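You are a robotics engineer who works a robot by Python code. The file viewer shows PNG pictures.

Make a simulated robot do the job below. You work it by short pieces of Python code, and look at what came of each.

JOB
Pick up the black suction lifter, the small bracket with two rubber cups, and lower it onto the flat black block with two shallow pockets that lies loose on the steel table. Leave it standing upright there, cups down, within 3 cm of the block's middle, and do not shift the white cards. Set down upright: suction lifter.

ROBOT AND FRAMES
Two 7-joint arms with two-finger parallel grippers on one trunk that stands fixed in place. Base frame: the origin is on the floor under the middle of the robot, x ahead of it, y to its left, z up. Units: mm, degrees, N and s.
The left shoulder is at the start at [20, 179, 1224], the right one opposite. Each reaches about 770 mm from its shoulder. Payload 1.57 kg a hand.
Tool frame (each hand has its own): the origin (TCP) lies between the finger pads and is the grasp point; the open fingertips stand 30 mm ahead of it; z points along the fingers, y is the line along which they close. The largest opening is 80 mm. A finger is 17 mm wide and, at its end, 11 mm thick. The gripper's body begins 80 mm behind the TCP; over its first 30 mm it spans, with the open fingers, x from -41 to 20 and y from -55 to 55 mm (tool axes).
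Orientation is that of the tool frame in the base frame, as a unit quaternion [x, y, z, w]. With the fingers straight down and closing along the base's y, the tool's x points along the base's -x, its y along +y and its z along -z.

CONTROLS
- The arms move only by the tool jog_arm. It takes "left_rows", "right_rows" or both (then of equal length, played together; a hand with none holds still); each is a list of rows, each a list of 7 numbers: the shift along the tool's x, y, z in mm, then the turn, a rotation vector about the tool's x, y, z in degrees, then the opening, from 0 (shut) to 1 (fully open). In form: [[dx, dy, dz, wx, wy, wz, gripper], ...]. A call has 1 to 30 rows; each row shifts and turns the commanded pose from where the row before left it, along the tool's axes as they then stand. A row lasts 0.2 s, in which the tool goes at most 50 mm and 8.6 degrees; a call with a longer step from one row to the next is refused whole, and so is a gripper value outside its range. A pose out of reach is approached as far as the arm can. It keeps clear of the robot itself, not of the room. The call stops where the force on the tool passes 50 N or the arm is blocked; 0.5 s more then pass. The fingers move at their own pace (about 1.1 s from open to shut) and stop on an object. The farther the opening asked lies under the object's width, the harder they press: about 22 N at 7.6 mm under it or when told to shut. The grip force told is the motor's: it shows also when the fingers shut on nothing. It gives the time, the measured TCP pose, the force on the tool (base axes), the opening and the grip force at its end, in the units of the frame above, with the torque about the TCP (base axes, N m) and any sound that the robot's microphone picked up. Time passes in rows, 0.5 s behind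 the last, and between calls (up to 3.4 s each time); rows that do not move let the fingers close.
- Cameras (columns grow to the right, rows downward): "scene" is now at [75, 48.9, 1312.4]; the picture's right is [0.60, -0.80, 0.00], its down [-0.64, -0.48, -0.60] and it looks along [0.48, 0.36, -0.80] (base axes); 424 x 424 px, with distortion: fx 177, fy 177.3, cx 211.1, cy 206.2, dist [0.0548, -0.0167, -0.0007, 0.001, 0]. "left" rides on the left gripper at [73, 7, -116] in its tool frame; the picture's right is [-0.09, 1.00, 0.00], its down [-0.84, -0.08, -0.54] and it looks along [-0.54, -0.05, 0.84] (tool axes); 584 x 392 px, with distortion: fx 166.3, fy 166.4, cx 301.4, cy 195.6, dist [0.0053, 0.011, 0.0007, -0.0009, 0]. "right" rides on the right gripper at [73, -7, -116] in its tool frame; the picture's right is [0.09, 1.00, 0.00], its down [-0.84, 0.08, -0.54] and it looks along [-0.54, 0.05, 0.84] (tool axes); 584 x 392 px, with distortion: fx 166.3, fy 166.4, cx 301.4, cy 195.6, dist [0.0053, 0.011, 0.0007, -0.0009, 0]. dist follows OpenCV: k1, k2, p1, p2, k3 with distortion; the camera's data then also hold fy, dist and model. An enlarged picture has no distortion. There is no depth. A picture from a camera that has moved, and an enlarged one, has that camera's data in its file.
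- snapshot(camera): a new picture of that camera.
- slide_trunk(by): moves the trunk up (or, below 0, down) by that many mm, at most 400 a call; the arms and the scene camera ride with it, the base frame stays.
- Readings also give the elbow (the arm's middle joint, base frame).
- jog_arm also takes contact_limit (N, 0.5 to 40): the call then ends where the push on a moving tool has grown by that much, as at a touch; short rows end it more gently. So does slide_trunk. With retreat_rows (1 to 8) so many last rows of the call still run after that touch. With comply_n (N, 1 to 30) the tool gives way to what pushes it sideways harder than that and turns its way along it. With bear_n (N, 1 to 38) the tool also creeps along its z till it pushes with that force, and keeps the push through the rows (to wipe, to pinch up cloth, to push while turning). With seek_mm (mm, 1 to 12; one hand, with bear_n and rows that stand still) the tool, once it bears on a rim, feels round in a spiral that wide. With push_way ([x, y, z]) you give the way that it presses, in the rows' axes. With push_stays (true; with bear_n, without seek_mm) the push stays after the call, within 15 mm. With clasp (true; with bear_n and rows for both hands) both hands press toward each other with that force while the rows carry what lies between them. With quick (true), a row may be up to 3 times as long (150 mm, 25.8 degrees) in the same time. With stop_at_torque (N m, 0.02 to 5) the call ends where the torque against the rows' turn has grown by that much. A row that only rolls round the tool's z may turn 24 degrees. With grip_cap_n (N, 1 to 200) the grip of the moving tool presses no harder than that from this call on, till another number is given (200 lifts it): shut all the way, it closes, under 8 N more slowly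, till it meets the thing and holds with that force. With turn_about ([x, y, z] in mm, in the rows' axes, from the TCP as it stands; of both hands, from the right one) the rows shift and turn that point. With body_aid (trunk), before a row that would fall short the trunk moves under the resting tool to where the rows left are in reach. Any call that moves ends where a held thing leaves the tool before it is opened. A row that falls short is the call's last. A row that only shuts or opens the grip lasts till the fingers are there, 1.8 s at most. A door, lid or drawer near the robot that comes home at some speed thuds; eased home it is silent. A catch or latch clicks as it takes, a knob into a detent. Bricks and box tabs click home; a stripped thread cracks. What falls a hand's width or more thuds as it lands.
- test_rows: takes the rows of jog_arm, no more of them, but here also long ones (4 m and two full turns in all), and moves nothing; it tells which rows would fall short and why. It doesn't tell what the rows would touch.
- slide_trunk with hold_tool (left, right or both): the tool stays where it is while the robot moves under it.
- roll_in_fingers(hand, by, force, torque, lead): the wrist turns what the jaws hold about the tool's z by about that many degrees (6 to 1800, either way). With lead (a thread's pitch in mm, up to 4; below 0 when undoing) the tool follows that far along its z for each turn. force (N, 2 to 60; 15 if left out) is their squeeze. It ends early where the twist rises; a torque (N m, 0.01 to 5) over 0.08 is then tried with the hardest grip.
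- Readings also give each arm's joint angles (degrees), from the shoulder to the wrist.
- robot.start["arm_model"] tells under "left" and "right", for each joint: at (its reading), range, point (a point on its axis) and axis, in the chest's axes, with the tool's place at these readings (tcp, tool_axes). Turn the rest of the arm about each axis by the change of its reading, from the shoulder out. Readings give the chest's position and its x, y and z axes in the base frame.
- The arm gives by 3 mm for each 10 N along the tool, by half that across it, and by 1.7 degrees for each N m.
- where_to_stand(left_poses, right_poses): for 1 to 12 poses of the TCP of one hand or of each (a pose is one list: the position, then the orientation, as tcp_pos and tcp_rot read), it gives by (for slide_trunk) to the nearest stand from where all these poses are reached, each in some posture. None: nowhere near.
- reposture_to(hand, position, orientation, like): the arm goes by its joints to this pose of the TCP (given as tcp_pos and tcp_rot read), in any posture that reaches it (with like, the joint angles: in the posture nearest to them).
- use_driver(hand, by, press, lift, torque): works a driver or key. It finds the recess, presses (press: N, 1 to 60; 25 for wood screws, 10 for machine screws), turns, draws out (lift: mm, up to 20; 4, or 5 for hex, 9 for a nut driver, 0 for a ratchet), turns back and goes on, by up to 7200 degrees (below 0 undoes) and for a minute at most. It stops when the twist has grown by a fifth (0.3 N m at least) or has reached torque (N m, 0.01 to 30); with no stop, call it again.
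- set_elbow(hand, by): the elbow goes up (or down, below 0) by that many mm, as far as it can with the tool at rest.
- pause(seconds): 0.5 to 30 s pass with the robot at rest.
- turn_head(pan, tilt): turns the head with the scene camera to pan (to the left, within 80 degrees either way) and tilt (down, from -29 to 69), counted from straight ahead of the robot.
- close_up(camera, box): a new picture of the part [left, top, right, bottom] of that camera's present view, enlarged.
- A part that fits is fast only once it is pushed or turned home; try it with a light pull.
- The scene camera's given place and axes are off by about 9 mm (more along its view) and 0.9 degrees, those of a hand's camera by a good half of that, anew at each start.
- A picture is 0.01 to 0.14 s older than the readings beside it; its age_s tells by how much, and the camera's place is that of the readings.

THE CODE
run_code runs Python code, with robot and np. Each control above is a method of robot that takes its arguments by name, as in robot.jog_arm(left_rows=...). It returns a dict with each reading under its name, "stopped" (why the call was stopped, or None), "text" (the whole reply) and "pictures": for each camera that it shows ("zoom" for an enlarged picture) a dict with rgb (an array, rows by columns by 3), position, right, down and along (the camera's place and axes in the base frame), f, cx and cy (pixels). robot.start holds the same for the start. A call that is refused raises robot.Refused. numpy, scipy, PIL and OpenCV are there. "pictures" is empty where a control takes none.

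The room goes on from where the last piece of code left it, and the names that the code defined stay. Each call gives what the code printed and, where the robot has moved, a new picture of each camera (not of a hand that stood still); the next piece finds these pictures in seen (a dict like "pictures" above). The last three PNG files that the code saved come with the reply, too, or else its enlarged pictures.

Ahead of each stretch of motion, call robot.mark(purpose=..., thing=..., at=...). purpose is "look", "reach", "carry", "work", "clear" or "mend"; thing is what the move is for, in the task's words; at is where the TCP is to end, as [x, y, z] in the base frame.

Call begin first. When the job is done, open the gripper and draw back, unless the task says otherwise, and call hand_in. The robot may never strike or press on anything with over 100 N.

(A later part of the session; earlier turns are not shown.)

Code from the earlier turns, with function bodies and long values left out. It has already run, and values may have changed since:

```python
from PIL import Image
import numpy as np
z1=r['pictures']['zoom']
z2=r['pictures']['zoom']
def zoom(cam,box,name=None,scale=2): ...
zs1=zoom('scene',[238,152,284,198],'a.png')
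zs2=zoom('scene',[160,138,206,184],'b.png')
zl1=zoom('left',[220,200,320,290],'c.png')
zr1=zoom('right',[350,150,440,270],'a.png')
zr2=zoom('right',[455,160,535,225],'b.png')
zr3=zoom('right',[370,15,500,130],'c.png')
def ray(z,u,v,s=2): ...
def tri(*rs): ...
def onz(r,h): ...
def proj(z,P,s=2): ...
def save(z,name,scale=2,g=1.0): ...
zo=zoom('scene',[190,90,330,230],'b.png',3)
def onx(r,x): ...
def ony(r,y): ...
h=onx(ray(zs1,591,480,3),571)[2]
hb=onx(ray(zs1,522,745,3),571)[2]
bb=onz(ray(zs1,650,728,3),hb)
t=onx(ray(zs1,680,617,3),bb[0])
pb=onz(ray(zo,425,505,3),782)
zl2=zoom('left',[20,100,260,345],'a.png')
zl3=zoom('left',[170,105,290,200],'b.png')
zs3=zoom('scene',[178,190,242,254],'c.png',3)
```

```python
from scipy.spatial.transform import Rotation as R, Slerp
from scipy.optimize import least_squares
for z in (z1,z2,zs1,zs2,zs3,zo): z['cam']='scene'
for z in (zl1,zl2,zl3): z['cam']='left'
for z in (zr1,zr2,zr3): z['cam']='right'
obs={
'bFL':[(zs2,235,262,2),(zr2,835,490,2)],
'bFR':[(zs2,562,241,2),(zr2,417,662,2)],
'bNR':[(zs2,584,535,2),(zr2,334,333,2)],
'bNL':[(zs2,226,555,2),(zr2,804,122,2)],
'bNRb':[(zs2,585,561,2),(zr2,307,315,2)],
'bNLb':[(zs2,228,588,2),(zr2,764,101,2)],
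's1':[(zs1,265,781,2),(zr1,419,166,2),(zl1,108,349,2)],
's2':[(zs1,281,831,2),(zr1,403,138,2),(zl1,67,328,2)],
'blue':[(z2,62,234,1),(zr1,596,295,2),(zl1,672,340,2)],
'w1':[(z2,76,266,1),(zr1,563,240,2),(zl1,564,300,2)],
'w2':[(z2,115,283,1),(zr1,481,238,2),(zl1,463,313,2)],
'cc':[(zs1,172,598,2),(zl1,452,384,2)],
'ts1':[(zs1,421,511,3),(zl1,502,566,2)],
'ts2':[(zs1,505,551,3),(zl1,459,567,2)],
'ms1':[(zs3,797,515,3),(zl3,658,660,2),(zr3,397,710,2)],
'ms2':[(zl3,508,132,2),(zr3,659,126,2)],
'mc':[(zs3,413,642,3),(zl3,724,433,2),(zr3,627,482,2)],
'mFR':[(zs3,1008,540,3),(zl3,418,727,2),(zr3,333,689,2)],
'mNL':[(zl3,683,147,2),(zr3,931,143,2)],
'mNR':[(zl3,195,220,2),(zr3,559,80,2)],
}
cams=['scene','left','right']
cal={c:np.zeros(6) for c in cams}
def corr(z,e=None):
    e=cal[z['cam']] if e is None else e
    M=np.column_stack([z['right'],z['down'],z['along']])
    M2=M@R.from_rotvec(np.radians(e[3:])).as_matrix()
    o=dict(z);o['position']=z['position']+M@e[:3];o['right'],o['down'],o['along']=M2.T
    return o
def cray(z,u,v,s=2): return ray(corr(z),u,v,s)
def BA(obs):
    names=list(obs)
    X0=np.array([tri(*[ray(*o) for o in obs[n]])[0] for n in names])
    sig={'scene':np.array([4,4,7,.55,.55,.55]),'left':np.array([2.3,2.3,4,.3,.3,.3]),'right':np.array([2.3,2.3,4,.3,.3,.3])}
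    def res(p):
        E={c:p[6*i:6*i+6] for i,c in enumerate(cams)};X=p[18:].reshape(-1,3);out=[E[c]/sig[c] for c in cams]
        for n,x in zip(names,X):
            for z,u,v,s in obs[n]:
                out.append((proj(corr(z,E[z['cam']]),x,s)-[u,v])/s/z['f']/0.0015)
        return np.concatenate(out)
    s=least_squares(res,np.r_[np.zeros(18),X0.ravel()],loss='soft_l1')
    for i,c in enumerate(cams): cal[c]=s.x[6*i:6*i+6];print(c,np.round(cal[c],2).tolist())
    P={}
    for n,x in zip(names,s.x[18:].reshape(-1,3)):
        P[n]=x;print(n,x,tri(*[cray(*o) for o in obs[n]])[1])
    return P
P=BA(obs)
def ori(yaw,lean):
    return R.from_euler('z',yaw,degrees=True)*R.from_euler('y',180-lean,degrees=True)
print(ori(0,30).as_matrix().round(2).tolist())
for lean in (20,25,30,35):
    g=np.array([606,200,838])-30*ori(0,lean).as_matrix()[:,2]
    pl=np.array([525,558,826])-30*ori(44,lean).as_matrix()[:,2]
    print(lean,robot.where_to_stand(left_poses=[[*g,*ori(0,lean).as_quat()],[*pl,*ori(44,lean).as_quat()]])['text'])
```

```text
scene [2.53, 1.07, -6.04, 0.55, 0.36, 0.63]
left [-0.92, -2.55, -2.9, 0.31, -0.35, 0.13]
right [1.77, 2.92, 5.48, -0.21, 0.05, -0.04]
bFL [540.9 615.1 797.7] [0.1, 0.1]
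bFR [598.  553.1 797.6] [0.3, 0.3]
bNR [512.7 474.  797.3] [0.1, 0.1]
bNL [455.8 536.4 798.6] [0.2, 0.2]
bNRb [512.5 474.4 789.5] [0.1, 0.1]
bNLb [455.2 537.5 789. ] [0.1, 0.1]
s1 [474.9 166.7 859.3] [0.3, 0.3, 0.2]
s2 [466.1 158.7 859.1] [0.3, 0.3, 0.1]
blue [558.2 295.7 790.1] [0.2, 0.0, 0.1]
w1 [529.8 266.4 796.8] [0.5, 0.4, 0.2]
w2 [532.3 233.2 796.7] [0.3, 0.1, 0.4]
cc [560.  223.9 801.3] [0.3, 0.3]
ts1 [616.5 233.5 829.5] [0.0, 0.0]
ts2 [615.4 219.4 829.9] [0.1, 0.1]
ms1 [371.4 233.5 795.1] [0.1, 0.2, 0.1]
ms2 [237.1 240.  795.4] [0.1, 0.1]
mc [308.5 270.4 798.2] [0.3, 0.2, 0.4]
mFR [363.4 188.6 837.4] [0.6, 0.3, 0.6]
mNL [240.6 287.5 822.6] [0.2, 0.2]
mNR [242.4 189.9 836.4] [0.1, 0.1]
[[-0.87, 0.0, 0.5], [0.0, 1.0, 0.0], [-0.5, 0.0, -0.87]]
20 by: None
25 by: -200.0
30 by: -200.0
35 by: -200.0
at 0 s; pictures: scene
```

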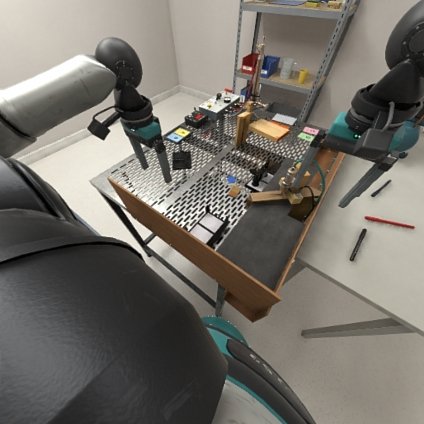

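```python
zc=801.3
c0=onz(cray(zs1,321,590),zc);print('cup',c0)
st=onx(cray(zs1,591,480,3),c0[0]);print('stem top',st,onz(cray(zs1,843,215,3),st[2]))
sb=onx(cray(zs1,522,745,3),c0[0]);print(sb);hb=829
for n,p in dict(tab1=(331,535),tab2=(415,455),pl1=(405,757),pl2=(495,817),pl3=(578,820),pl4=(857,515),blkbase=(650,728)).items():
    print(n,onz(cray(zs1,*p,3),hb))
bb=onz(cray(zs1,650,728,3),hb)
t=onx(cray(zs1,680,617,3),bb[0]);print('blk top',t)
for n,p in dict(b2=(820,468),b3=(708,415),sc1=(653,555),sc2=(738,464)).items():
    print(n,onz(cray(zs1,*p,3),t[2]))
print('cyl top',tri(cray(z2,384,187,1),cray(zr1,207,500),cray(zl2,551,650)))
print('platform notch',tri(cray(zo,893,1133,3),cray(zr1,28,120),cray(zl2,569,447)))
cur=dict(robot.start)
def pose(r=None,h='left'):
    r=cur if r is None else r
    return np.array(r[h+'_tcp_pos'],float),R.from_quat(r[h+'_tcp_rot'])
def rows_for(p,q,wps):
    rows=[]
    for p2,q2,g in wps:
        rows.append([*map(float,q.inv().apply(np.array(p2)-p)),*map(float,(q.inv()*q2).as_rotvec(degrees=True)),float(g)])
        p,q=np.array(p2,float),q2
    return rows
p0,q0=pose()
for lean in (20,25,30,35,40,45):
    qg=ori(-2,lean);qp=ori(42.8,lean)
    g=np.array([613,197,838])-30*qg.as_matrix()[:,2]
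    pl=np.array([527,545,830])-30*qp.as_matrix()[:,2]
    wps=[(g-100*qg.as_matrix()[:,2],qg,.6),(g,qg,.6),(g+[0,0,60],qg,.2),(pl+[0,0,60],qp,.2),(pl,qp,.2)]
    print(lean,robot.test_rows(left_rows=rows_for(p0,q0,wps))['text'])
```

```text
cup [581.8 199.1 801.3]
stem top [581.8 199.6 877.3] [652.  196.6 877.3]
[581.8 198.9 829.3]
tab1 [604.7 241.7 829. ]
tab2 [627.4 240.2 829. ]
pl1 [570.4 211.1 829. ]
pl2 [567.3 195.5 829. ]
pl3 [573.5 185.9 829. ]
pl4 [653.8 181.9 829. ]
blkbase [595.8 186.1 829. ]
blk top [595.8 186.7 849.6]
b2 [635.2 184.5 849.6]
b3 [636.1 202.3 849.6]
sc1 [605.  195.3 849.6]
sc2 [629.2 194.2 849.6]
cyl top (array([530.2,  88.7, 964.7]), [1.6, 0.4, 1.9])
platform notch (array([480. ,  39.7, 839.6]), [0.5, 0.6, 0.1])
20 left hand would fall short: row 5 (row 5: the arm is stretched; short by 19.0 mm and 0.0 degrees; the last pose is in reach with the trunk moved by -50.0 mm; with body_aid the robot looks for a place from which the rows are in reach)
25 every row is in reach
30 every row is in reach
35 every row is in reach
40 every row is in reach
45 every row is in reach
at 0 s; pictures: scene
```

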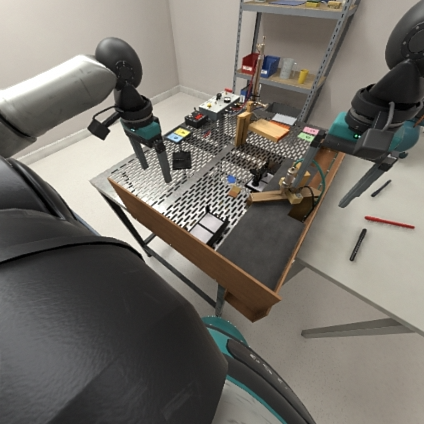

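```python
def line(p,q,p2,q2,g0,g1,n):
    s=(1-np.cos(np.pi*np.arange(1,n+1)/n))/2
    sl=Slerp([0,1],R.concatenate([q,q2]))
    return [(p+(np.array(p2)-p)*t,sl(min(t,1)),g0+(g1-g0)*t) for t in s]
def go(wps,**kw):
    global cur,cmd
    r=robot.jog_arm(left_rows=rows_for(*cmd,wps),**kw)
    cur=r;print(r['text'])
    cmd=(np.array(wps[-1][0],float),wps[-1][1]) if not r['stopped'] else pose(r)
    return r
cmd=pose()
qg=ori(-2.5,30);zg=qg.as_matrix()[:,2]
g=np.array([616,196,838])-30*zg
pre=g-90*zg
wps=line(*cmd,pre,qg,1,0.55,12)
print(robot.test_rows(left_rows=rows_for(*cmd,wps))['text'])
robot.mark(purpose='reach',thing='suction lifter',at=[float(x) for x in pre])
r=go(wps)
print(pre)
```

```text
left hand would fall short: row 11, 12 (row 11: joint 1, 2 at its end (1 is at the shoulder); short by 15.0 mm and 1.0 degrees; another posture of the arm reaches the last pose; with body_aid the robot looks for a place from which the rows are in reach)
time: 2.7
left_tcp_pos: [535.0, 208.0, 945.0]
left_tcp_rot: [0.019, 0.97, -0.007, 0.244]
left_contact_force: [0.2, 0.1, 0.0]
left_ft_torque: [-0.03, 0.03, -0.02]
left_gripper_width: 45.2
left_finger_force: 0.1
left_joint angles: [-66.8, 146.4, 33.3, 92.6, 78.6, -30.0, 65.4]
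left_elbow: [256.7, 324.1, 1301.7]
left hand out of reach, approached as far as the arm can: row 11 (row 11: joint 1, 2 at its end (1 is at the shoulder); short by 16.0 mm and 1.0 degrees)
right_tcp_pos: [399.9, 12.7, 1067.8]
right_tcp_rot: [0.0, 1.0, 0.0, 0.001]
right_contact_force: [0.7, -0.1, -0.1]
right_ft_torque: [0.0, 0.04, -0.01]
right_gripper_width: 80.0
right_finger_force: 0.1
right_joint angles: [84.6, 15.5, -72.5, 92.2, 85.2, -106.2, 75.2]
right_elbow: [304.8, -230.7, 1203.7]
left joints allow a turn about the tool's z of: [240.0, -100.0]
trunk travel left (down, up): [-277.0, 293.0]
chest position: [0.3, -0.8, 1223.3]
chest axes: [[1.0, -0.0001, 0.0], [0.0001, 1.0, 0.0], [0.0, 0.0, 1.0]]
head pan, tilt: [37.0, 53.4]
[556.1 198.6 941.9]
at 3 s; pictures: scene, left
```

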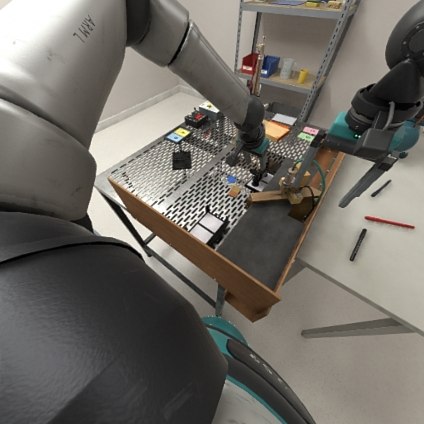

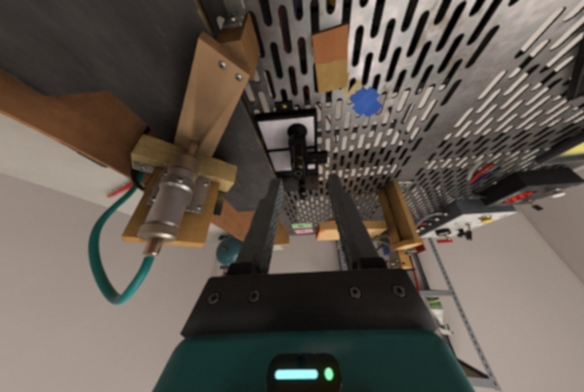

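```python
zl4=zoom('left',[250,100,350,200]);zl4['cam']='left';save(zl4,'a.png',3,0.55)
zl5=zoom('left',[200,15,400,135],'b.png');zl5['cam']='left'
zs4=zoom('scene',[205,100,315,210],'c.png',3);zs4['cam']='scene'
am=robot.start['arm_model']['left']
def FK(q,chest=np.array([0.3,-0.8,1223.4]),allp=False):
    Rm=np.eye(3);t=np.zeros(3);pts=[]
    for i in range(7):
        p=np.array(am['point'][i]);a=np.array(am['axis'][i]);a=a/np.linalg.norm(a)
        pts.append(Rm@p+t+chest)
        Ri=R.from_rotvec(a*np.radians(q[i]-am['at'][i])).as_matrix()
        t=t+Rm@(p-Ri@p);Rm=Rm@Ri
    tcp=Rm@np.array(am['tcp'])+t+chest;M=R.from_matrix(Rm@np.array(am['tool_axes']).T)
    return (tcp,M,pts) if allp else (tcp,M)
qn=np.array(cur['left_joint angles'])
a,b,c=FK(qn,allp=True);print(a,b.as_quat().round(3).tolist(),c[3])
```

```text
3.92 times; it has an f, cx and cy of its own 652.5 297.2 374.1 (391, 584, 3)
2.93 times; it has an f, cx and cy of its own 488.0 295.4 544.1 (391, 584, 3)
3.92 times; it has an f, cx and cy of its own 693.9 23.7 408.6 (424, 424, 3)
[536.2 207.2 945.9] [0.02, 0.97, -0.007, 0.244] [ 260.5  326.6 1300.5]
at 3 s; pictures: a.png, b.png, c.png
```

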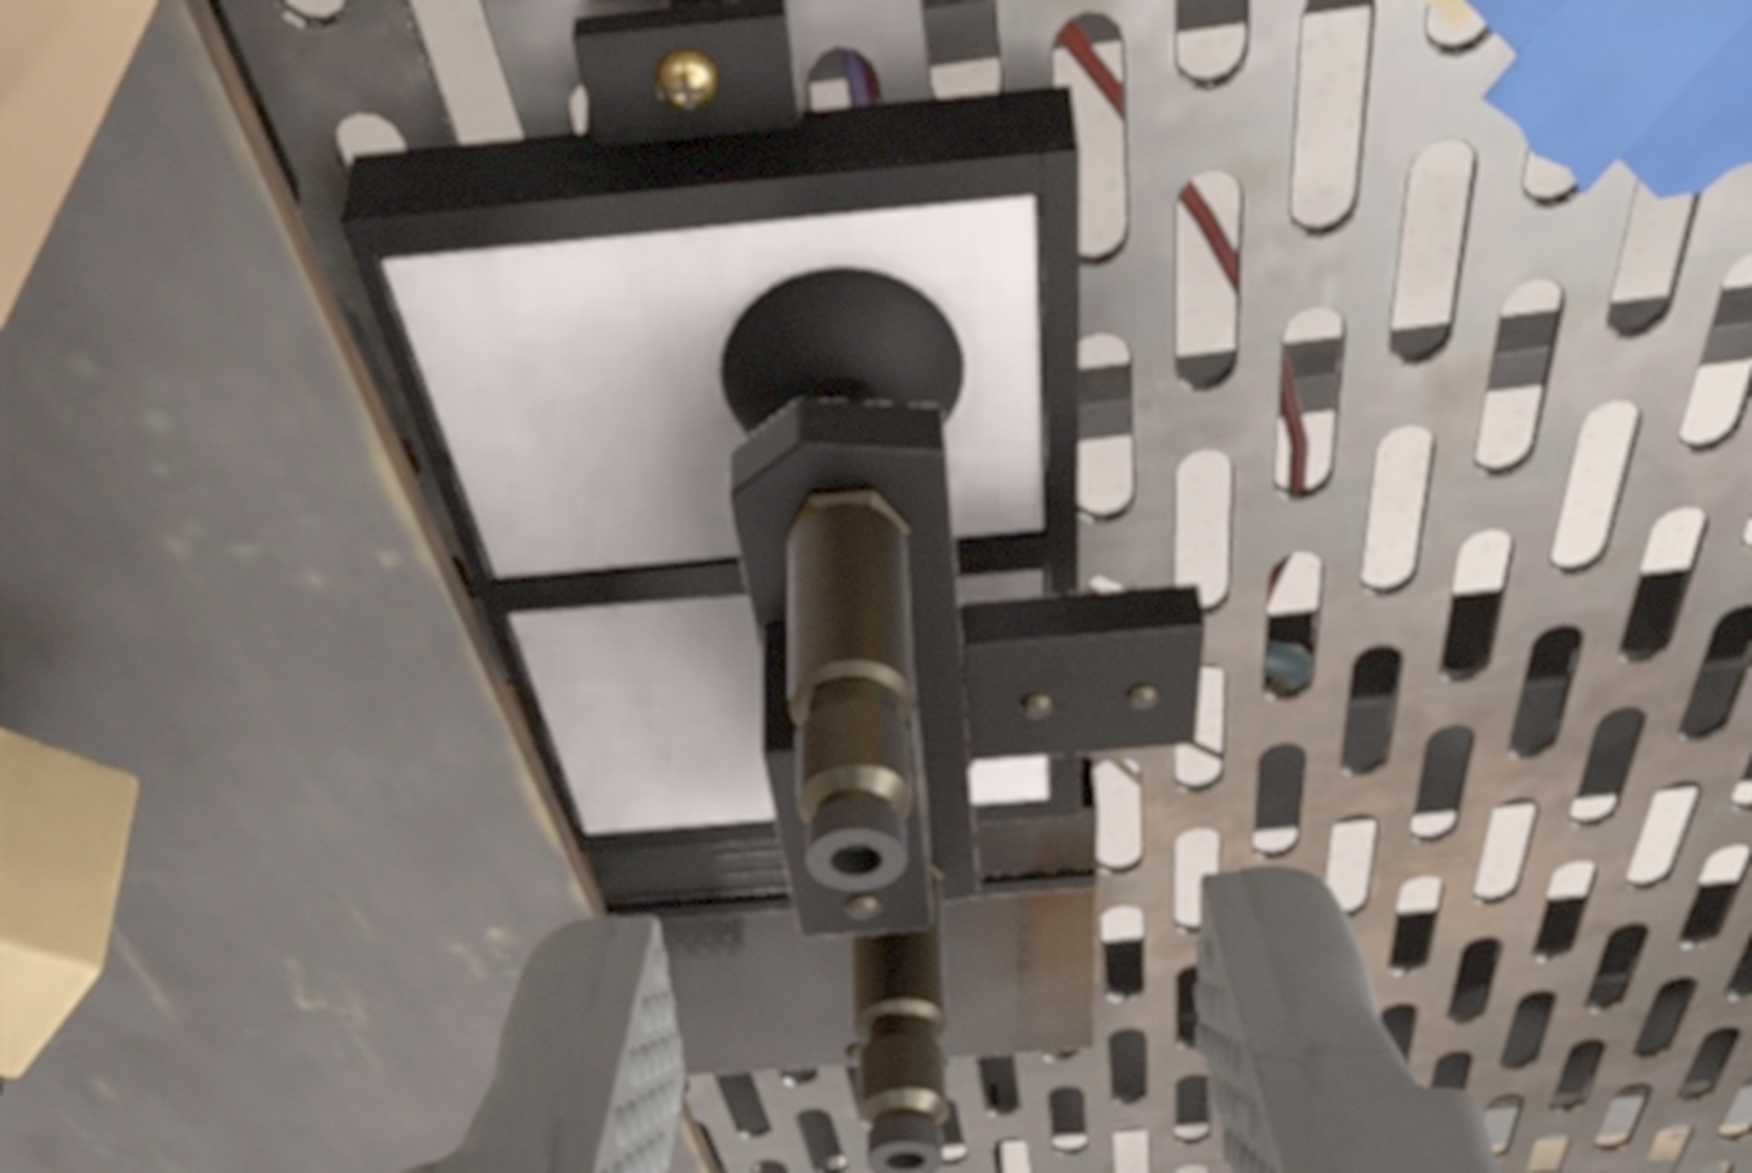

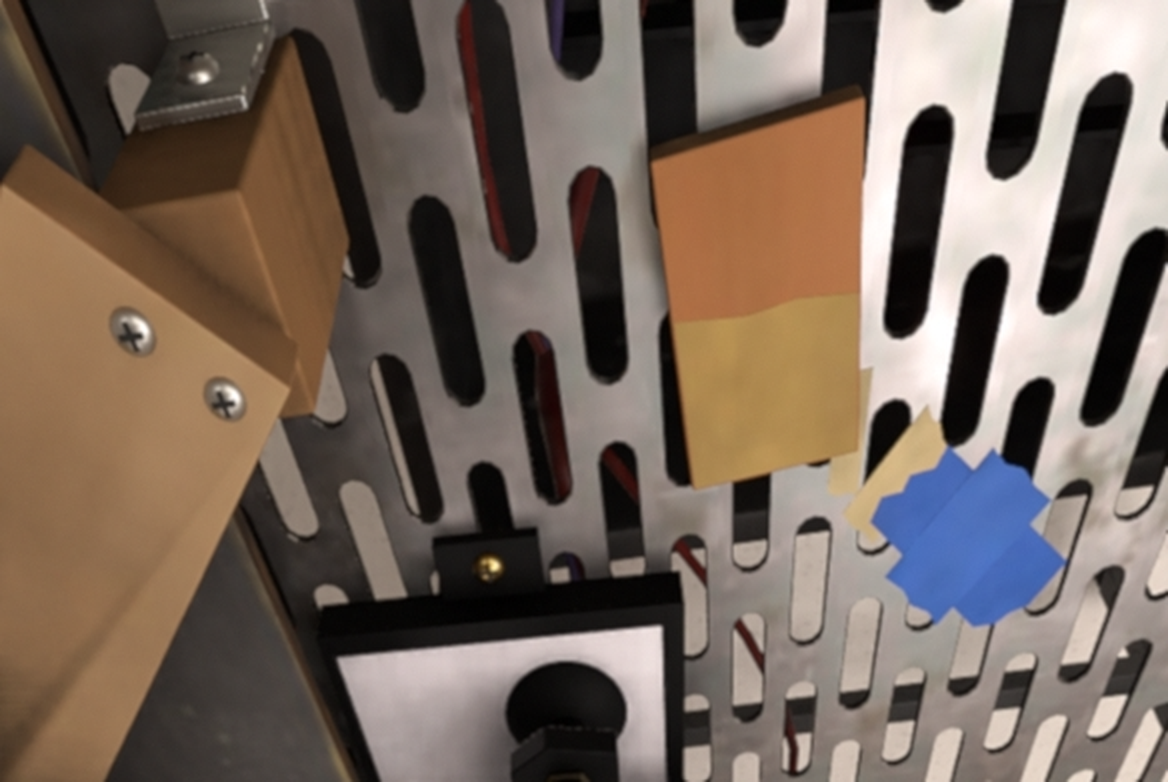

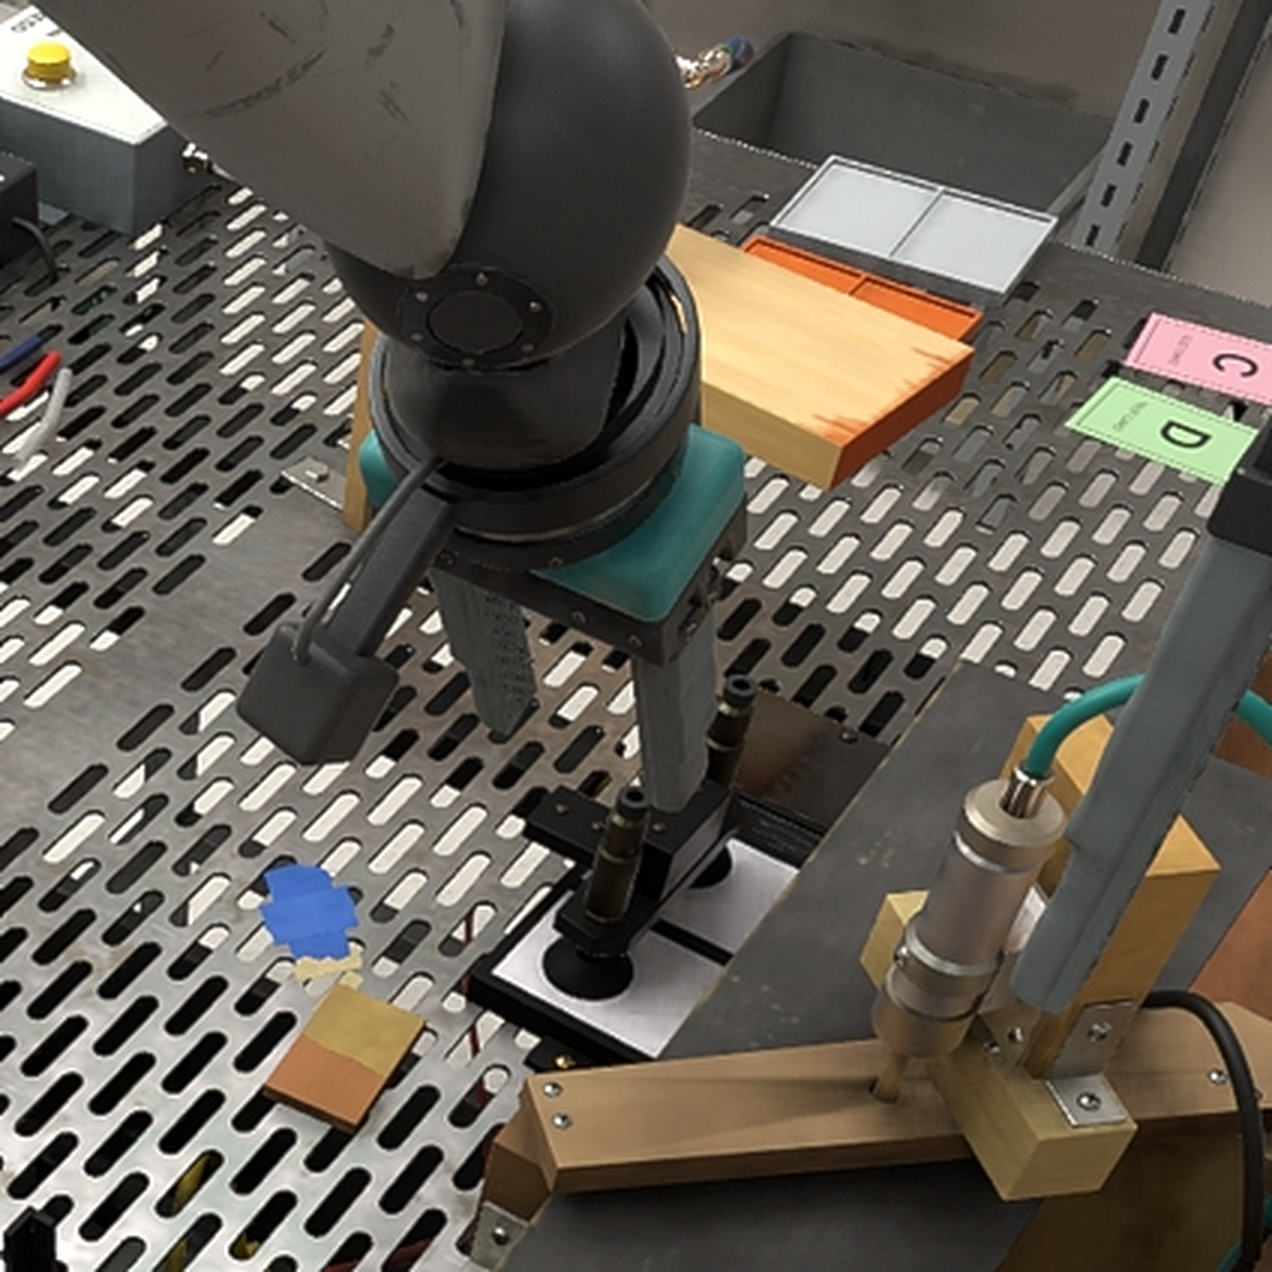

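```python
obs['s1'].append((zl5,226,400,2));obs['s2'].append((zl5,132,333,2))
obs['w1'].append((zl5,858,452,2));obs['w2'].append((zl5,697,488,2))
obs['cc'].append((zl4,1036,196,3));obs['ts1'].append((zl4,1142,696,3));obs['ts2'].append((zl4,1038,706,3))
obs['stemN']=[(zs1,591,480,3),(zl4,856,858,3)]
obs['stemF']=[(zs1,843,215,3),(zl4,903,1160,3)]
obs['bsc2']=[(zs1,738,464,3),(zl4,863,906,3)]
obs['b1']=[(zs1,680,617,3),(zl4,767,750,3)]
obs['b2']=[(zs1,820,468,3),(zl4,800,934,3)]
obs['b3']=[(zs1,708,415,3),(zl4,932,928,3)]
obs['tab1']=[(zs1,331,535,3),(zl4,1202,624,3)]
obs['tab2']=[(zs1,415,455,3),(zl4,1196,742,3)]
obs['pl1']=[(zs1,405,757,3),(zl4,944,450,3)]
obs['pl2']=[(zs1,495,817,3),(zl4,802,442,3)]
obs['pl3']=[(zs1,578,820,3),(zl4,733,492,3)]
obs['gold']=[(zs1,427,1109,3),(zl4,687,80,3)]
P=BA(obs)
for p in [(215,0),(410,500),(590,900)]: print('platform edge',onz(cray(zl4,*p,3),840))
print('platform edge scene',onz(cray(zs1,427,733),840),onz(cray(zs1,847,186),840))
lo,hi=np.array(am['range']).T
def IK(p,q,like,w=0.02,j3=None):
    def res(x):
        a,b=FK(x)
        e=[a-p,(b*q.inv()).as_rotvec(degrees=True)*3,w*(x-like)]
        if j3 is not None:e.append([x[2]-j3])
        return np.concatenate(e)
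    s=least_squares(res,np.clip(like,lo+1,hi-1),bounds=(lo,hi))
    a,b,c=FK(s.x,allp=True);return s.x,np.linalg.norm(a-p),c[3]
qp=ori(42.8,30);pl=np.array([527,545,832])-30*qp.as_matrix()[:,2]
for nm,(pp,qq) in dict(pre=(pre,qg),g=(g,qg),pl=(pl,qp)).items():
    for j3 in (-90,-70,-50,-30,-10):
        print(nm,j3,*IK(pp,qq,np.array([60,25,j3,70,80,-60,65.]),j3=j3))
```

```text
scene [1.18, 0.87, -12.16, 0.76, 0.2, 0.65]
left [-1.34, -4.96, -9.76, -0.04, -0.34, -0.12]
right [1.76, 2.8, -0.75, -0.28, 0.42, -0.03]
bFL [534.2 613.1 809.2] [0.1, 0.1]
bFR [591.  551.6 808.9] [0.3, 0.3]
bNR [506.8 473.3 807.7] [0.1, 0.1]
bNL [450.1 535.2 809.2] [0.3, 0.3]
bNRb [506.6 473.7 800. ] [0.1, 0.1]
bNLb [449.4 536.3 799.7] [0.1, 0.1]
s1 [470.6 167.9 866.9] [0.2, 0.2, 0.2, 0.0]
s2 [461.6 159.7 866.9] [0.2, 0.3, 0.3, 0.2]
blue [552.9 296.8 798.8] [0.4, 0.2, 0.3]
w1 [524.9 267.7 805.4] [0.7, 0.4, 0.1, 0.3]
w2 [527.4 234.7 805.2] [0.4, 0.2, 0.4, 0.4]
cc [555.1 225.5 810. ] [0.3, 0.2, 0.3]
ts1 [612.5 234.4 837.1] [0.2, 0.2, 0.3]
ts2 [611.3 220.4 837.7] [0.2, 0.1, 0.2]
ms1 [367.3 234.4 803.1] [0.1, 0.1, 0.1]
ms2 [233.6 240.6 803.3] [0.1, 0.1]
mc [304.5 271.  806.3] [0.4, 0.1, 0.4]
mFR [359.4 189.6 844.8] [0.6, 0.4, 0.7]
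mNL [236.7 287.9 830.4] [0.2, 0.2]
mNR [238.9 190.6 843.5] [0.2, 0.2]
stemN [573.7 199.6 888. ] [0.0, 0.0]
stemF [642.2 196.2 888.3] [0.3, 0.3]
bsc2 [620.7 194.5 860.6] [0.1, 0.1]
b1 [589.  187.3 859. ] [0.1, 0.1]
b2 [627.  184.9 859.8] [0.2, 0.2]
b3 [629.1 203.  859.6] [0.1, 0.1]
tab1 [596.9 241.8 839.8] [0.0, 0.0]
tab2 [622.8 241.5 837.3] [0.2, 0.2]
pl1 [566.2 212.3 837.1] [0.2, 0.2]
pl2 [562.  196.5 837.7] [0.0, 0.0]
pl3 [568.6 187.2 837. ] [0.1, 0.1]
gold [539.1 187.8 803.9] [0.0, 0.0]
platform edge [502.7 153.7 840. ]
platform edge [561.1 151.  840. ]
platform edge [640.8 150.8 840. ]
platform edge scene [524.2 155.9 840. ] [730.8 154.9 840. ]
pre -90 [ 77.   45.1 -90.   87.9  58.6 -59.   49. ] 0.003487216461890088 [ 240.   364.7 1172.5]
pre -70 [ 63.8  43.4 -70.   87.9  51.5 -67.4  42.4] 0.002740979653035791 [ 230.6  359.3 1130.4]
pre -50 [ 51.5  38.1 -50.   87.9  42.9 -75.9  34.2] 0.002093296822478707 [ 221.5  340.8 1086.6]
pre -30 [ 41.6  28.1 -30.   87.8  31.3 -84.3  22.9] 0.002926424910684985 [ 213.5  303.1 1042.5]
pre -10 [ 35.8  13.2 -10.1  87.8  15.2 -91.1   7.2] 0.005945650975314324 [ 209.3  239.9 1008.7]
g -90 [ 69.5  32.5 -90.   62.5  60.1 -47.3  39.2] 0.003115189607035285 [ 264.6  310.9 1132.1]
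g -70 [ 59.7  31.  -70.   62.5  49.9 -54.8  32.4] 0.003262600523128496 [ 252.5  305.6 1098.9]
g -50 [ 50.8  26.5 -50.   62.5  39.  -61.6  24.3] 0.0035736728213686692 [ 241.3  288.9 1066.7]
g -30 [ 43.9  18.9 -30.   62.5  26.4 -67.4  14.3] 0.0035848248444109976 [ 232.2  259.3 1038.6]
g -10 [ 40.1   8.7 -10.   62.4  12.1 -71.2   2.4] 0.003140774282290822 [ 227.5  217.4 1020.5]
pl -90 [ 66.3  53.7 -90.   45.3  69.9 -43.5  47.7] 0.006267346114581981 [ 199.2  396.2 1144.9]
pl -70 [ 57.8  52.8 -70.   45.3  59.3 -48.5  44.3] 0.006142261453003626 [ 192.4  394.1 1126.1]
pl -50 [ 50.   50.  -50.   45.3  48.4 -53.4  39.8] 0.006865249374600159 [ 188.3  387.4 1106.3]
pl -30 [ 44.1  45.2 -30.   45.3  36.3 -57.9  33.8] 0.008282367194524234 [ 187.7  375.1 1086. ]
pl -10 [ 40.9  38.6 -10.   45.3  22.6 -61.6  26.1] 0.009823271132095971 [ 192.4  356.1 1067.2]
at 3 s; pictures: none, as the robot has not moved
```

```python
def show(qa,qb,n=10):
    pa,pb=FK(qa)[0],FK(qb)[0]
    for t in np.linspace(0,1,n+1):
        q=qa+(qb-qa)*t;a,b,c=FK(q,allp=True)
        s=np.clip((a-pa)@(pb-pa)/((pb-pa)@(pb-pa)),0,1)
        print(round(t,1),'tcp',a,'z',b.as_matrix()[:,2].round(2).tolist(),'wrist',c[5],'elbow',c[3],'dev',round(np.linalg.norm(a-pa-s*(pb-pa))))
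for j3 in (-140,-110,-70):
    qb=IK(pre,qg,np.array([60,25,j3,70,80,-60,65.]),j3=j3)[0];print(qb)
    show(qn,qb,8)
print(robot.test_rows(left_rows=rows_for(*pose(),[(g,qg,.55)]))['text'])
```

```text
[ 107.8   33.7 -140.    87.9   75.9  -32.8   64.1]
0.0 tcp [536.2 207.2 945.9] z [0.47, -0.02, -0.88] wrist [ 436.9  212.1 1130.9] elbow [ 260.5  326.6 1300.5] dev 0
0.1 tcp [ 519.8  422.3 1028.8] z [0.54, 0.26, -0.8] wrist [ 405.6  367.2 1196.3] elbow [ 181.5  389.9 1345.4] dev 231
0.2 tcp [ 433.9  558.2 1038. ] z [0.49, 0.38, -0.78] wrist [ 330.1  478.5 1202.3] elbow [  98.4  437.3 1335.1] dev 377
0.4 tcp [365.4 587.9 967. ] z [0.45, 0.31, -0.84] wrist [ 271.6  522.6 1143.2] elbow [  45.7  464.4 1279.5] dev 418
0.5 tcp [362.7 520.8 875.7] z [0.44, 0.11, -0.89] wrist [ 269.9  497.1 1062.5] elbow [  43.9  469.6 1208.3] dev 365
0.6 tcp [409.2 397.5 824.7] z [0.44, -0.11, -0.89] wrist [ 316.9  420.5 1011.9] elbow [  91.1  454.3 1156.5] dev 259
0.8 tcp [462.8 273.8 828.2] z [0.41, -0.25, -0.88] wrist [ 376.5  325.4 1012.6] elbow [ 164.6  422.  1149.7] dev 154
0.9 tcp [507.1 199.3 867.8] z [0.4, -0.22, -0.89] wrist [ 422.1  245.3 1054.2] elbow [ 232.9  377.4 1194.9] dev 84
1.0 tcp [556.1 198.6 941.9] z [0.5, -0.02, -0.87] wrist [ 451.1  203.1 1123.7] elbow [ 267.2  325.  1279.8] dev 0
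[  90.2   43.4 -110.    87.9   65.1  -49.8   55. ]
0.0 tcp [536.2 207.2 945.9] z [0.47, -0.02, -0.88] wrist [ 436.9  212.1 1130.9] elbow [ 260.5  326.6 1300.5] dev 0
0.1 tcp [ 529.2  403.2 1029.8] z [0.55, 0.26, -0.8] wrist [ 414.2  348.7 1196.9] elbow [ 189.9  384.4 1343.4] dev 213
0.2 tcp [ 458.   540.2 1057.4] z [0.5, 0.41, -0.76] wrist [ 352.5  454.2 1217.3] elbow [ 113.5  429.5 1341. ] dev 360
0.4 tcp [ 387.6  595.8 1013.8] z [0.44, 0.41, -0.8] wrist [ 296.   510.7 1182.5] elbow [  57.5  458.7 1298.5] dev 422
0.5 tcp [366.  569.9 935. ] z [0.41, 0.28, -0.87] wrist [ 280.2  511.4 1117.5] elbow [  40.5  470.  1235.2] dev 401
0.6 tcp [398.1 483.  872.2] z [0.41, 0.1, -0.91] wrist [ 311.4  462.4 1062.3] elbow [  66.8  463.5 1177.2] dev 317
0.8 tcp [455.9 369.1 855.3] z [0.42, -0.05, -0.91] wrist [ 367.8  379.8 1045.7] elbow [ 125.3  440.9 1148.1] dev 202
0.9 tcp [511.1 264.9 883.1] z [0.43, -0.1, -0.9] wrist [ 419.9  286.1 1071. ] elbow [ 194.5  405.  1160.8] dev 89
1.0 tcp [556.1 198.6 941.9] z [0.5, -0.02, -0.87] wrist [ 451.1  203.1 1123.7] elbow [ 250.1  359.3 1214.4] dev 0
[ 63.8  43.4 -70.   87.9  51.5 -67.4  42.4]
0.0 tcp [536.2 207.2 945.9] z [0.47, -0.02, -0.88] wrist [ 436.9  212.1 1130.9] elbow [ 260.5  326.6 1300.5] dev 0
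0.1 tcp [ 536.2  382.4 1023.8] z [0.55, 0.24, -0.8] wrist [ 420.8  331.7 1191.7] elbow [ 197.4  382.7 1335.1] dev 192
0.2 tcp [ 480.9  513.3 1058.7] z [0.51, 0.41, -0.75] wrist [ 372.8  427.7 1217.2] elbow [ 128.7  427.  1333.1] dev 331
0.4 tcp [ 416.2  582.3 1036.1] z [0.44, 0.45, -0.78] wrist [ 323.5  487.5 1198.9] elbow [  73.6  456.5 1297. ] dev 404
0.5 tcp [382.6 584.9 974.6] z [0.39, 0.39, -0.84] wrist [ 300.5  503.7 1150. ] elbow [  47.6  469.3 1238.7] dev 409
0.6 tcp [395.8 528.8 911. ] z [0.38, 0.25, -0.89] wrist [ 316.   475.2 1097.7] elbow [  57.7  464.8 1176.5] dev 353
0.8 tcp [445.4 431.4 878.1] z [0.4, 0.11, -0.91] wrist [ 361.7  407.8 1069.3] elbow [ 100.7  443.5 1129.4] dev 251
0.9 tcp [506.3 314.4 890.2] z [0.43, 0.01, -0.9] wrist [ 415.   312.3 1079.3] elbow [ 164.2  407.5 1112. ] dev 124
1.0 tcp [556.1 198.6 941.9] z [0.5, -0.02, -0.87] wrist [ 451.1  203.1 1123.7] elbow [ 230.6  359.3 1130.4] dev 0
left hand would fall short: row 1 (row 1: joint 1, 2 at its end (1 is at the shoulder); short by 105.0 mm and 2.0 degrees; another posture of the arm reaches the last pose; with body_aid the robot looks for a place from which the rows are in reach)
at 3 s; pictures: scene
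```

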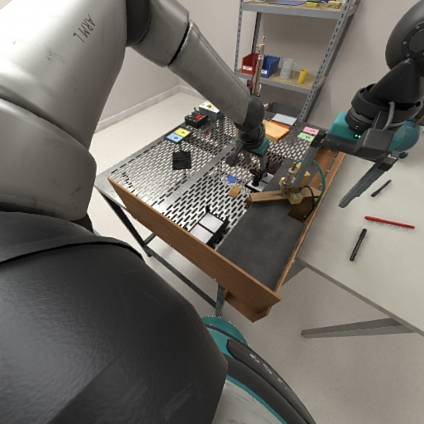

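```python
from scipy.optimize import minimize
def cost(qm):
    ts=np.linspace(0,1,13);F=[FK(qn+(qm-qn)*t) for t in ts]
    A=np.array([f[0] for f in F]);pa,pb=A[0],A[-1]
    L=np.linalg.norm(np.diff(A,axis=0),axis=1).sum()+np.linalg.norm(pb-pre)
    ang=sum(np.degrees((F[i][1].inv()*F[i+1][1]).magnitude()) for i in range(12))+np.degrees((F[-1][1].inv()*qg).magnitude())
    s=np.clip((A-pa)@(pb-pa)/((pb-pa)@(pb-pa)),0,1);dev=np.linalg.norm(A-pa-s[:,None]*(pb-pa),axis=1).max()
    return L+3*ang+0.3*max(0,dev-150)**2+0.3*np.sum(np.maximum(0,965-A[2:,2])**2)+0.3*np.sum(np.maximum(0,330-A[:,0])**2)
for j1m,j2m in ((35,78),(50,72),(20,80)):
    b=[(j1m,100),(40,j2m),(-120,20),(60,132),(0,140),(-105,0),(-60,120)]
    s=minimize(cost,np.array([j1m+2,j2m-2,-40,120,70,-75,50.]),bounds=b,method='L-BFGS-B',options=dict(maxiter=60))
    print(s.x,s.fun);show(qn,s.x,8)
    if j1m==35:qm=s.x
```

```text
[ 35.   78.  -24.4 132.   65.  -79.7  43.9] 854.0463623688883
0.0 tcp [536.2 207.2 945.9] z [0.47, -0.02, -0.88] wrist [ 436.9  212.1 1130.9] elbow [ 260.5  326.6 1300.5] dev 0
0.1 tcp [ 526.6  300.1 1003.2] z [0.51, 0.13, -0.85] wrist [ 419.4  271.7 1181.5] elbow [ 216.8  364.6 1334.3] dev 77
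0.2 tcp [ 496.6  370.5 1044.4] z [0.51, 0.24, -0.83] wrist [ 389.4  319.4 1217.6] elbow [ 166.9  398.  1349.4] dev 124
0.4 tcp [ 458.7  414.4 1065.4] z [0.49, 0.29, -0.82] wrist [ 355.1  352.6 1237.3] elbow [ 118.3  425.7 1345.1] dev 145
0.5 tcp [ 424.8  430.5 1069. ] z [0.48, 0.29, -0.83] wrist [ 324.1  369.4 1242.9] elbow [  78.1  447.2 1323.4] dev 150
0.6 tcp [ 402.4  420.5 1063.3] z [0.48, 0.24, -0.84] wrist [ 301.6  369.5 1240.3] elbow [  52.3  461.7 1289.1] dev 139
0.8 tcp [ 393.5  388.6 1057.9] z [0.5, 0.16, -0.85] wrist [ 288.6  354.  1236.5] elbow [  44.3  468.9 1248.7] dev 108
0.9 tcp [ 394.6  340.4 1061. ] z [0.53, 0.07, -0.84] wrist [ 282.5  325.2 1238. ] elbow [  55.1  468.6 1209.6] dev 60
1.0 tcp [ 399.   282.6 1076.6] z [0.58, -0.02, -0.82] wrist [ 277.6  286.6 1248. ] elbow [  82.7  460.8 1179.1] dev 0
[  50.    72.   -20.4  129.8   70.2 -101.1   40.6] 996.9317649834937
0.0 tcp [536.2 207.2 945.9] z [0.47, -0.02, -0.88] wrist [ 436.9  212.1 1130.9] elbow [ 260.5  326.6 1300.5] dev 0
0.1 tcp [ 529.5  309.9 1020.1] z [0.52, 0.17, -0.84] wrist [ 420.9  274.7 1196.3] elbow [ 211.2  367.3 1339.4] dev 82
0.2 tcp [ 495.9  386.6 1074.4] z [0.51, 0.29, -0.81] wrist [ 388.9  324.6 1244.1] elbow [ 154.9  402.6 1354.6] dev 129
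0.4 tcp [ 452.6  432.7 1103.1] z [0.48, 0.35, -0.8] wrist [ 351.9  358.8 1271.9] elbow [ 102.2  431.2 1345.7] dev 150
0.5 tcp [ 415.1  448.  1111.1] z [0.45, 0.34, -0.82] wrist [ 319.6  375.8 1283.5] elbow [  62.6  452.4 1317. ] dev 152
0.6 tcp [ 392.5  435.8 1109.6] z [0.45, 0.29, -0.84] wrist [ 297.6  375.1 1286.8] elbow [  43.1  465.3 1276.1] dev 139
0.8 tcp [ 385.   402.4 1111.1] z [0.47, 0.21, -0.86] wrist [ 285.9  357.9 1290.8] elbow [  46.7  469.6 1233. ] dev 107
0.9 tcp [ 386.9  355.6 1124.2] z [0.51, 0.14, -0.85] wrist [ 279.4  326.7 1302.2] elbow [  72.1  465.2 1198. ] dev 59
1.0 tcp [ 389.8  303.3 1151.6] z [0.57, 0.09, -0.82] wrist [ 270.1  285.2 1323.2] elbow [ 113.5  452.3 1179.8] dev 0
[ 20.   80.  -14.1 131.7  62.8 -72.4  42. ] 764.4456204567002
0.0 tcp [536.2 207.2 945.9] z [0.47, -0.02, -0.88] wrist [ 436.9  212.1 1130.9] elbow [ 260.5  326.6 1300.5] dev 0
0.1 tcp [526.2 288.4 993.8] z [0.51, 0.11, -0.86] wrist [ 419.9  266.  1173.5] elbow [ 221.2  363.2 1328.8] dev 64
0.2 tcp [ 500.7  350.8 1029.1] z [0.51, 0.2, -0.84] wrist [ 392.9  309.6 1204.6] elbow [ 176.6  395.5 1341.9] dev 104
0.4 tcp [ 468.3  391.4 1049. ] z [0.51, 0.24, -0.83] wrist [ 361.7  340.7 1222.6] elbow [ 132.1  422.7 1339.1] dev 121
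0.5 tcp [ 437.7  409.3 1055.1] z [0.5, 0.24, -0.83] wrist [ 332.1  358.1 1229.2] elbow [  93.2  444.2 1321.5] dev 124
0.6 tcp [ 415.   405.  1052.7] z [0.51, 0.21, -0.84] wrist [ 308.2  361.4 1228.2] elbow [  64.5  459.3 1292. ] dev 116
0.8 tcp [ 402.6  381.2 1048.8] z [0.53, 0.14, -0.84] wrist [ 291.6  351.5 1224.6] elbow [  49.5  467.8 1254.9] dev 91
0.9 tcp [ 399.3  341.5 1050. ] z [0.56, 0.05, -0.83] wrist [ 281.4  330.  1223.3] elbow [  50.   469.3 1215.3] dev 52
1.0 tcp [ 401.   290.6 1060.6] z [0.6, -0.04, -0.8] wrist [ 274.4  299.4 1227.9] elbow [  65.7  464.  1178.8] dev 0
at 3 s; pictures: none, as the robot has not moved
```

```python
qm=np.array([30,73,-19,129,60,-80,40.])
show(qn,qm,8)
pm,om=FK(qm)
robot.mark(purpose='mend',thing='suction lifter',at=[float(x) for x in pm])
try:
    r=robot.reposture_to(hand='left',position=[float(x) for x in pm],orientation=[float(x) for x in om.as_quat()],like=[float(x) for x in qm])
    cur=r;cmd=pose();print(r['text'])
    w=line(*cmd,pre,qg,.55,.55,9)+line(pre,qg,g,qg,.55,.55,6)
    print(robot.test_rows(left_rows=rows_for(*cmd,w))['text'])
except robot.Refused as e: print('refused',e)
```

```text
0.0 tcp [536.2 207.2 945.9] z [0.47, -0.02, -0.88] wrist [ 436.9  212.1 1130.9] elbow [ 260.5  326.6 1300.5] dev 0
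0.1 tcp [ 528.1  301.7 1002. ] z [0.51, 0.13, -0.85] wrist [ 420.   273.8 1179.8] elbow [ 216.4  366.8 1331.3] dev 73
0.2 tcp [ 499.8  373.7 1041.9] z [0.52, 0.24, -0.82] wrist [ 390.7  323.2 1214.1] elbow [ 166.6  401.7 1343.2] dev 116
0.4 tcp [ 463.7  419.2 1061.8] z [0.51, 0.29, -0.81] wrist [ 357.2  357.7 1232. ] elbow [ 118.4  430.2 1335.6] dev 138
0.5 tcp [ 431.7  437.  1064.4] z [0.5, 0.29, -0.82] wrist [ 327.3  375.4 1236. ] elbow [  79.   451.4 1310.8] dev 149
0.6 tcp [ 411.7  428.4 1058. ] z [0.5, 0.25, -0.83] wrist [ 306.2  376.1 1231.9] elbow [  54.3  464.6 1273.4] dev 141
0.8 tcp [ 405.9  397.2 1052.3] z [0.53, 0.17, -0.83] wrist [ 295.3  360.8 1227. ] elbow [  47.9  469.6 1230.1] dev 112
0.9 tcp [ 410.9  348.5 1056. ] z [0.57, 0.08, -0.82] wrist [ 291.7  331.6 1228. ] elbow [  60.7  466.  1188.4] dev 63
1.0 tcp [ 419.8  288.4 1073.8] z [0.62, -0.02, -0.79] wrist [ 289.8  291.9 1238.7] elbow [  90.5  454.2 1155.4] dev 0
time: 6.5
left_tcp_pos: [419.7, 287.6, 1073.3]
left_tcp_rot: [0.03, 0.944, 0.001, 0.328]
left_contact_force: [0.1, 0.4, 0.0]
left_ft_torque: [-0.01, 0.01, -0.04]
left_gripper_width: 45.2
left_finger_force: 0.1
left_joint angles: [29.3, 72.3, -18.0, 129.2, 59.6, -80.5, 39.7]
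left_elbow: [90.8, 453.7, 1152.7]
right_tcp_pos: [399.9, 12.8, 1067.8]
right_tcp_rot: [-0.001, 1.0, 0.0, 0.001]
right_contact_force: [-0.2, 0.3, -0.7]
right_ft_torque: [0.03, 0.02, -0.01]
right_gripper_width: 80.0
right_finger_force: 0.0
right_joint angles: [84.6, 15.5, -72.5, 92.2, 85.2, -106.2, 75.2]
right_elbow: [304.8, -230.7, 1203.7]
trunk travel left (down, up): [-277.0, 293.0]
chest position: [0.4, -0.8, 1223.5]
chest axes: [[1.0, 0.0, -0.0001], [0.0, 1.0, 0.0], [0.0001, 0.0, 1.0]]
head pan, tilt: [37.0, 53.4]
every row is in reach
at 6 s; pictures: scene, left
```

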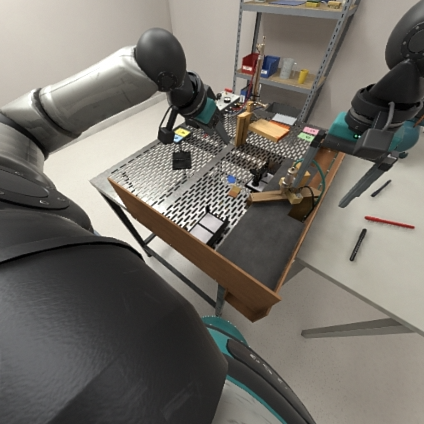

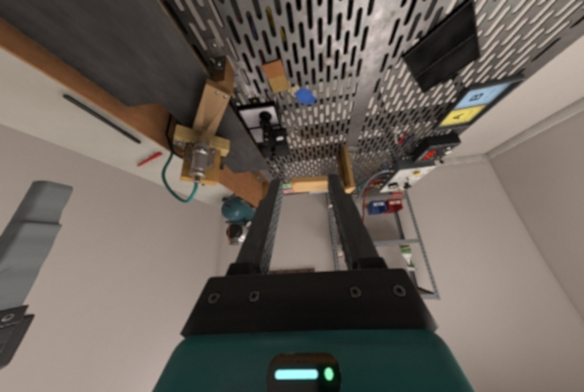

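```python
zl6=zoom('left',[215,55,315,165]);zl6['cam']='left';save(zl6,'a.png',3,0.6)
zl7=zoom('left',[395,0,490,95]);zl7['cam']='left';save(zl7,'b.png',2,0.6)
zl8=zoom('left',[255,165,355,230]);zl8['cam']='left';save(zl8,'c.png',2,0.6)
for n in ['s1','s2','w1','w2','cc','gold','ts1','ts2','stemN','stemF']: print(n,proj(corr(zl6),P[n],3))
for n in ['bFL','bFR','bNR','bNL','bNRb']: print(n,proj(corr(zl7),P[n],2))
```

```text
3.60 times; it has an f, cx and cy of its own 597.9 422.3 501.2 (391, 584, 3)
4.27 times; it has an f, cx and cy of its own 710.2 -292.4 808.1 (391, 584, 3)
5.84 times; it has an f, cx and cy of its own 971.8 270.7 184.6 (391, 584, 3)
s1 [447.4 451.8]
s2 [361.4 408.8]
w1 [1137.7  363.8]
w2 [970.4 405.8]
cc [966.1 551.7]
gold [758.5 494.1]
ts1 [1078.9  839.9]
ts2 [1018.1  847.9]
stemN [875.7 945.9]
stemF [ 959.4 1124. ]
bFL [885.8 482.8]
bFR [441.1 761.8]
bNR [260.9 468. ]
bNL [798.3  36.2]
bNRb [253.8 441.6]
at 6 s; pictures: a.png, b.png, c.png
```

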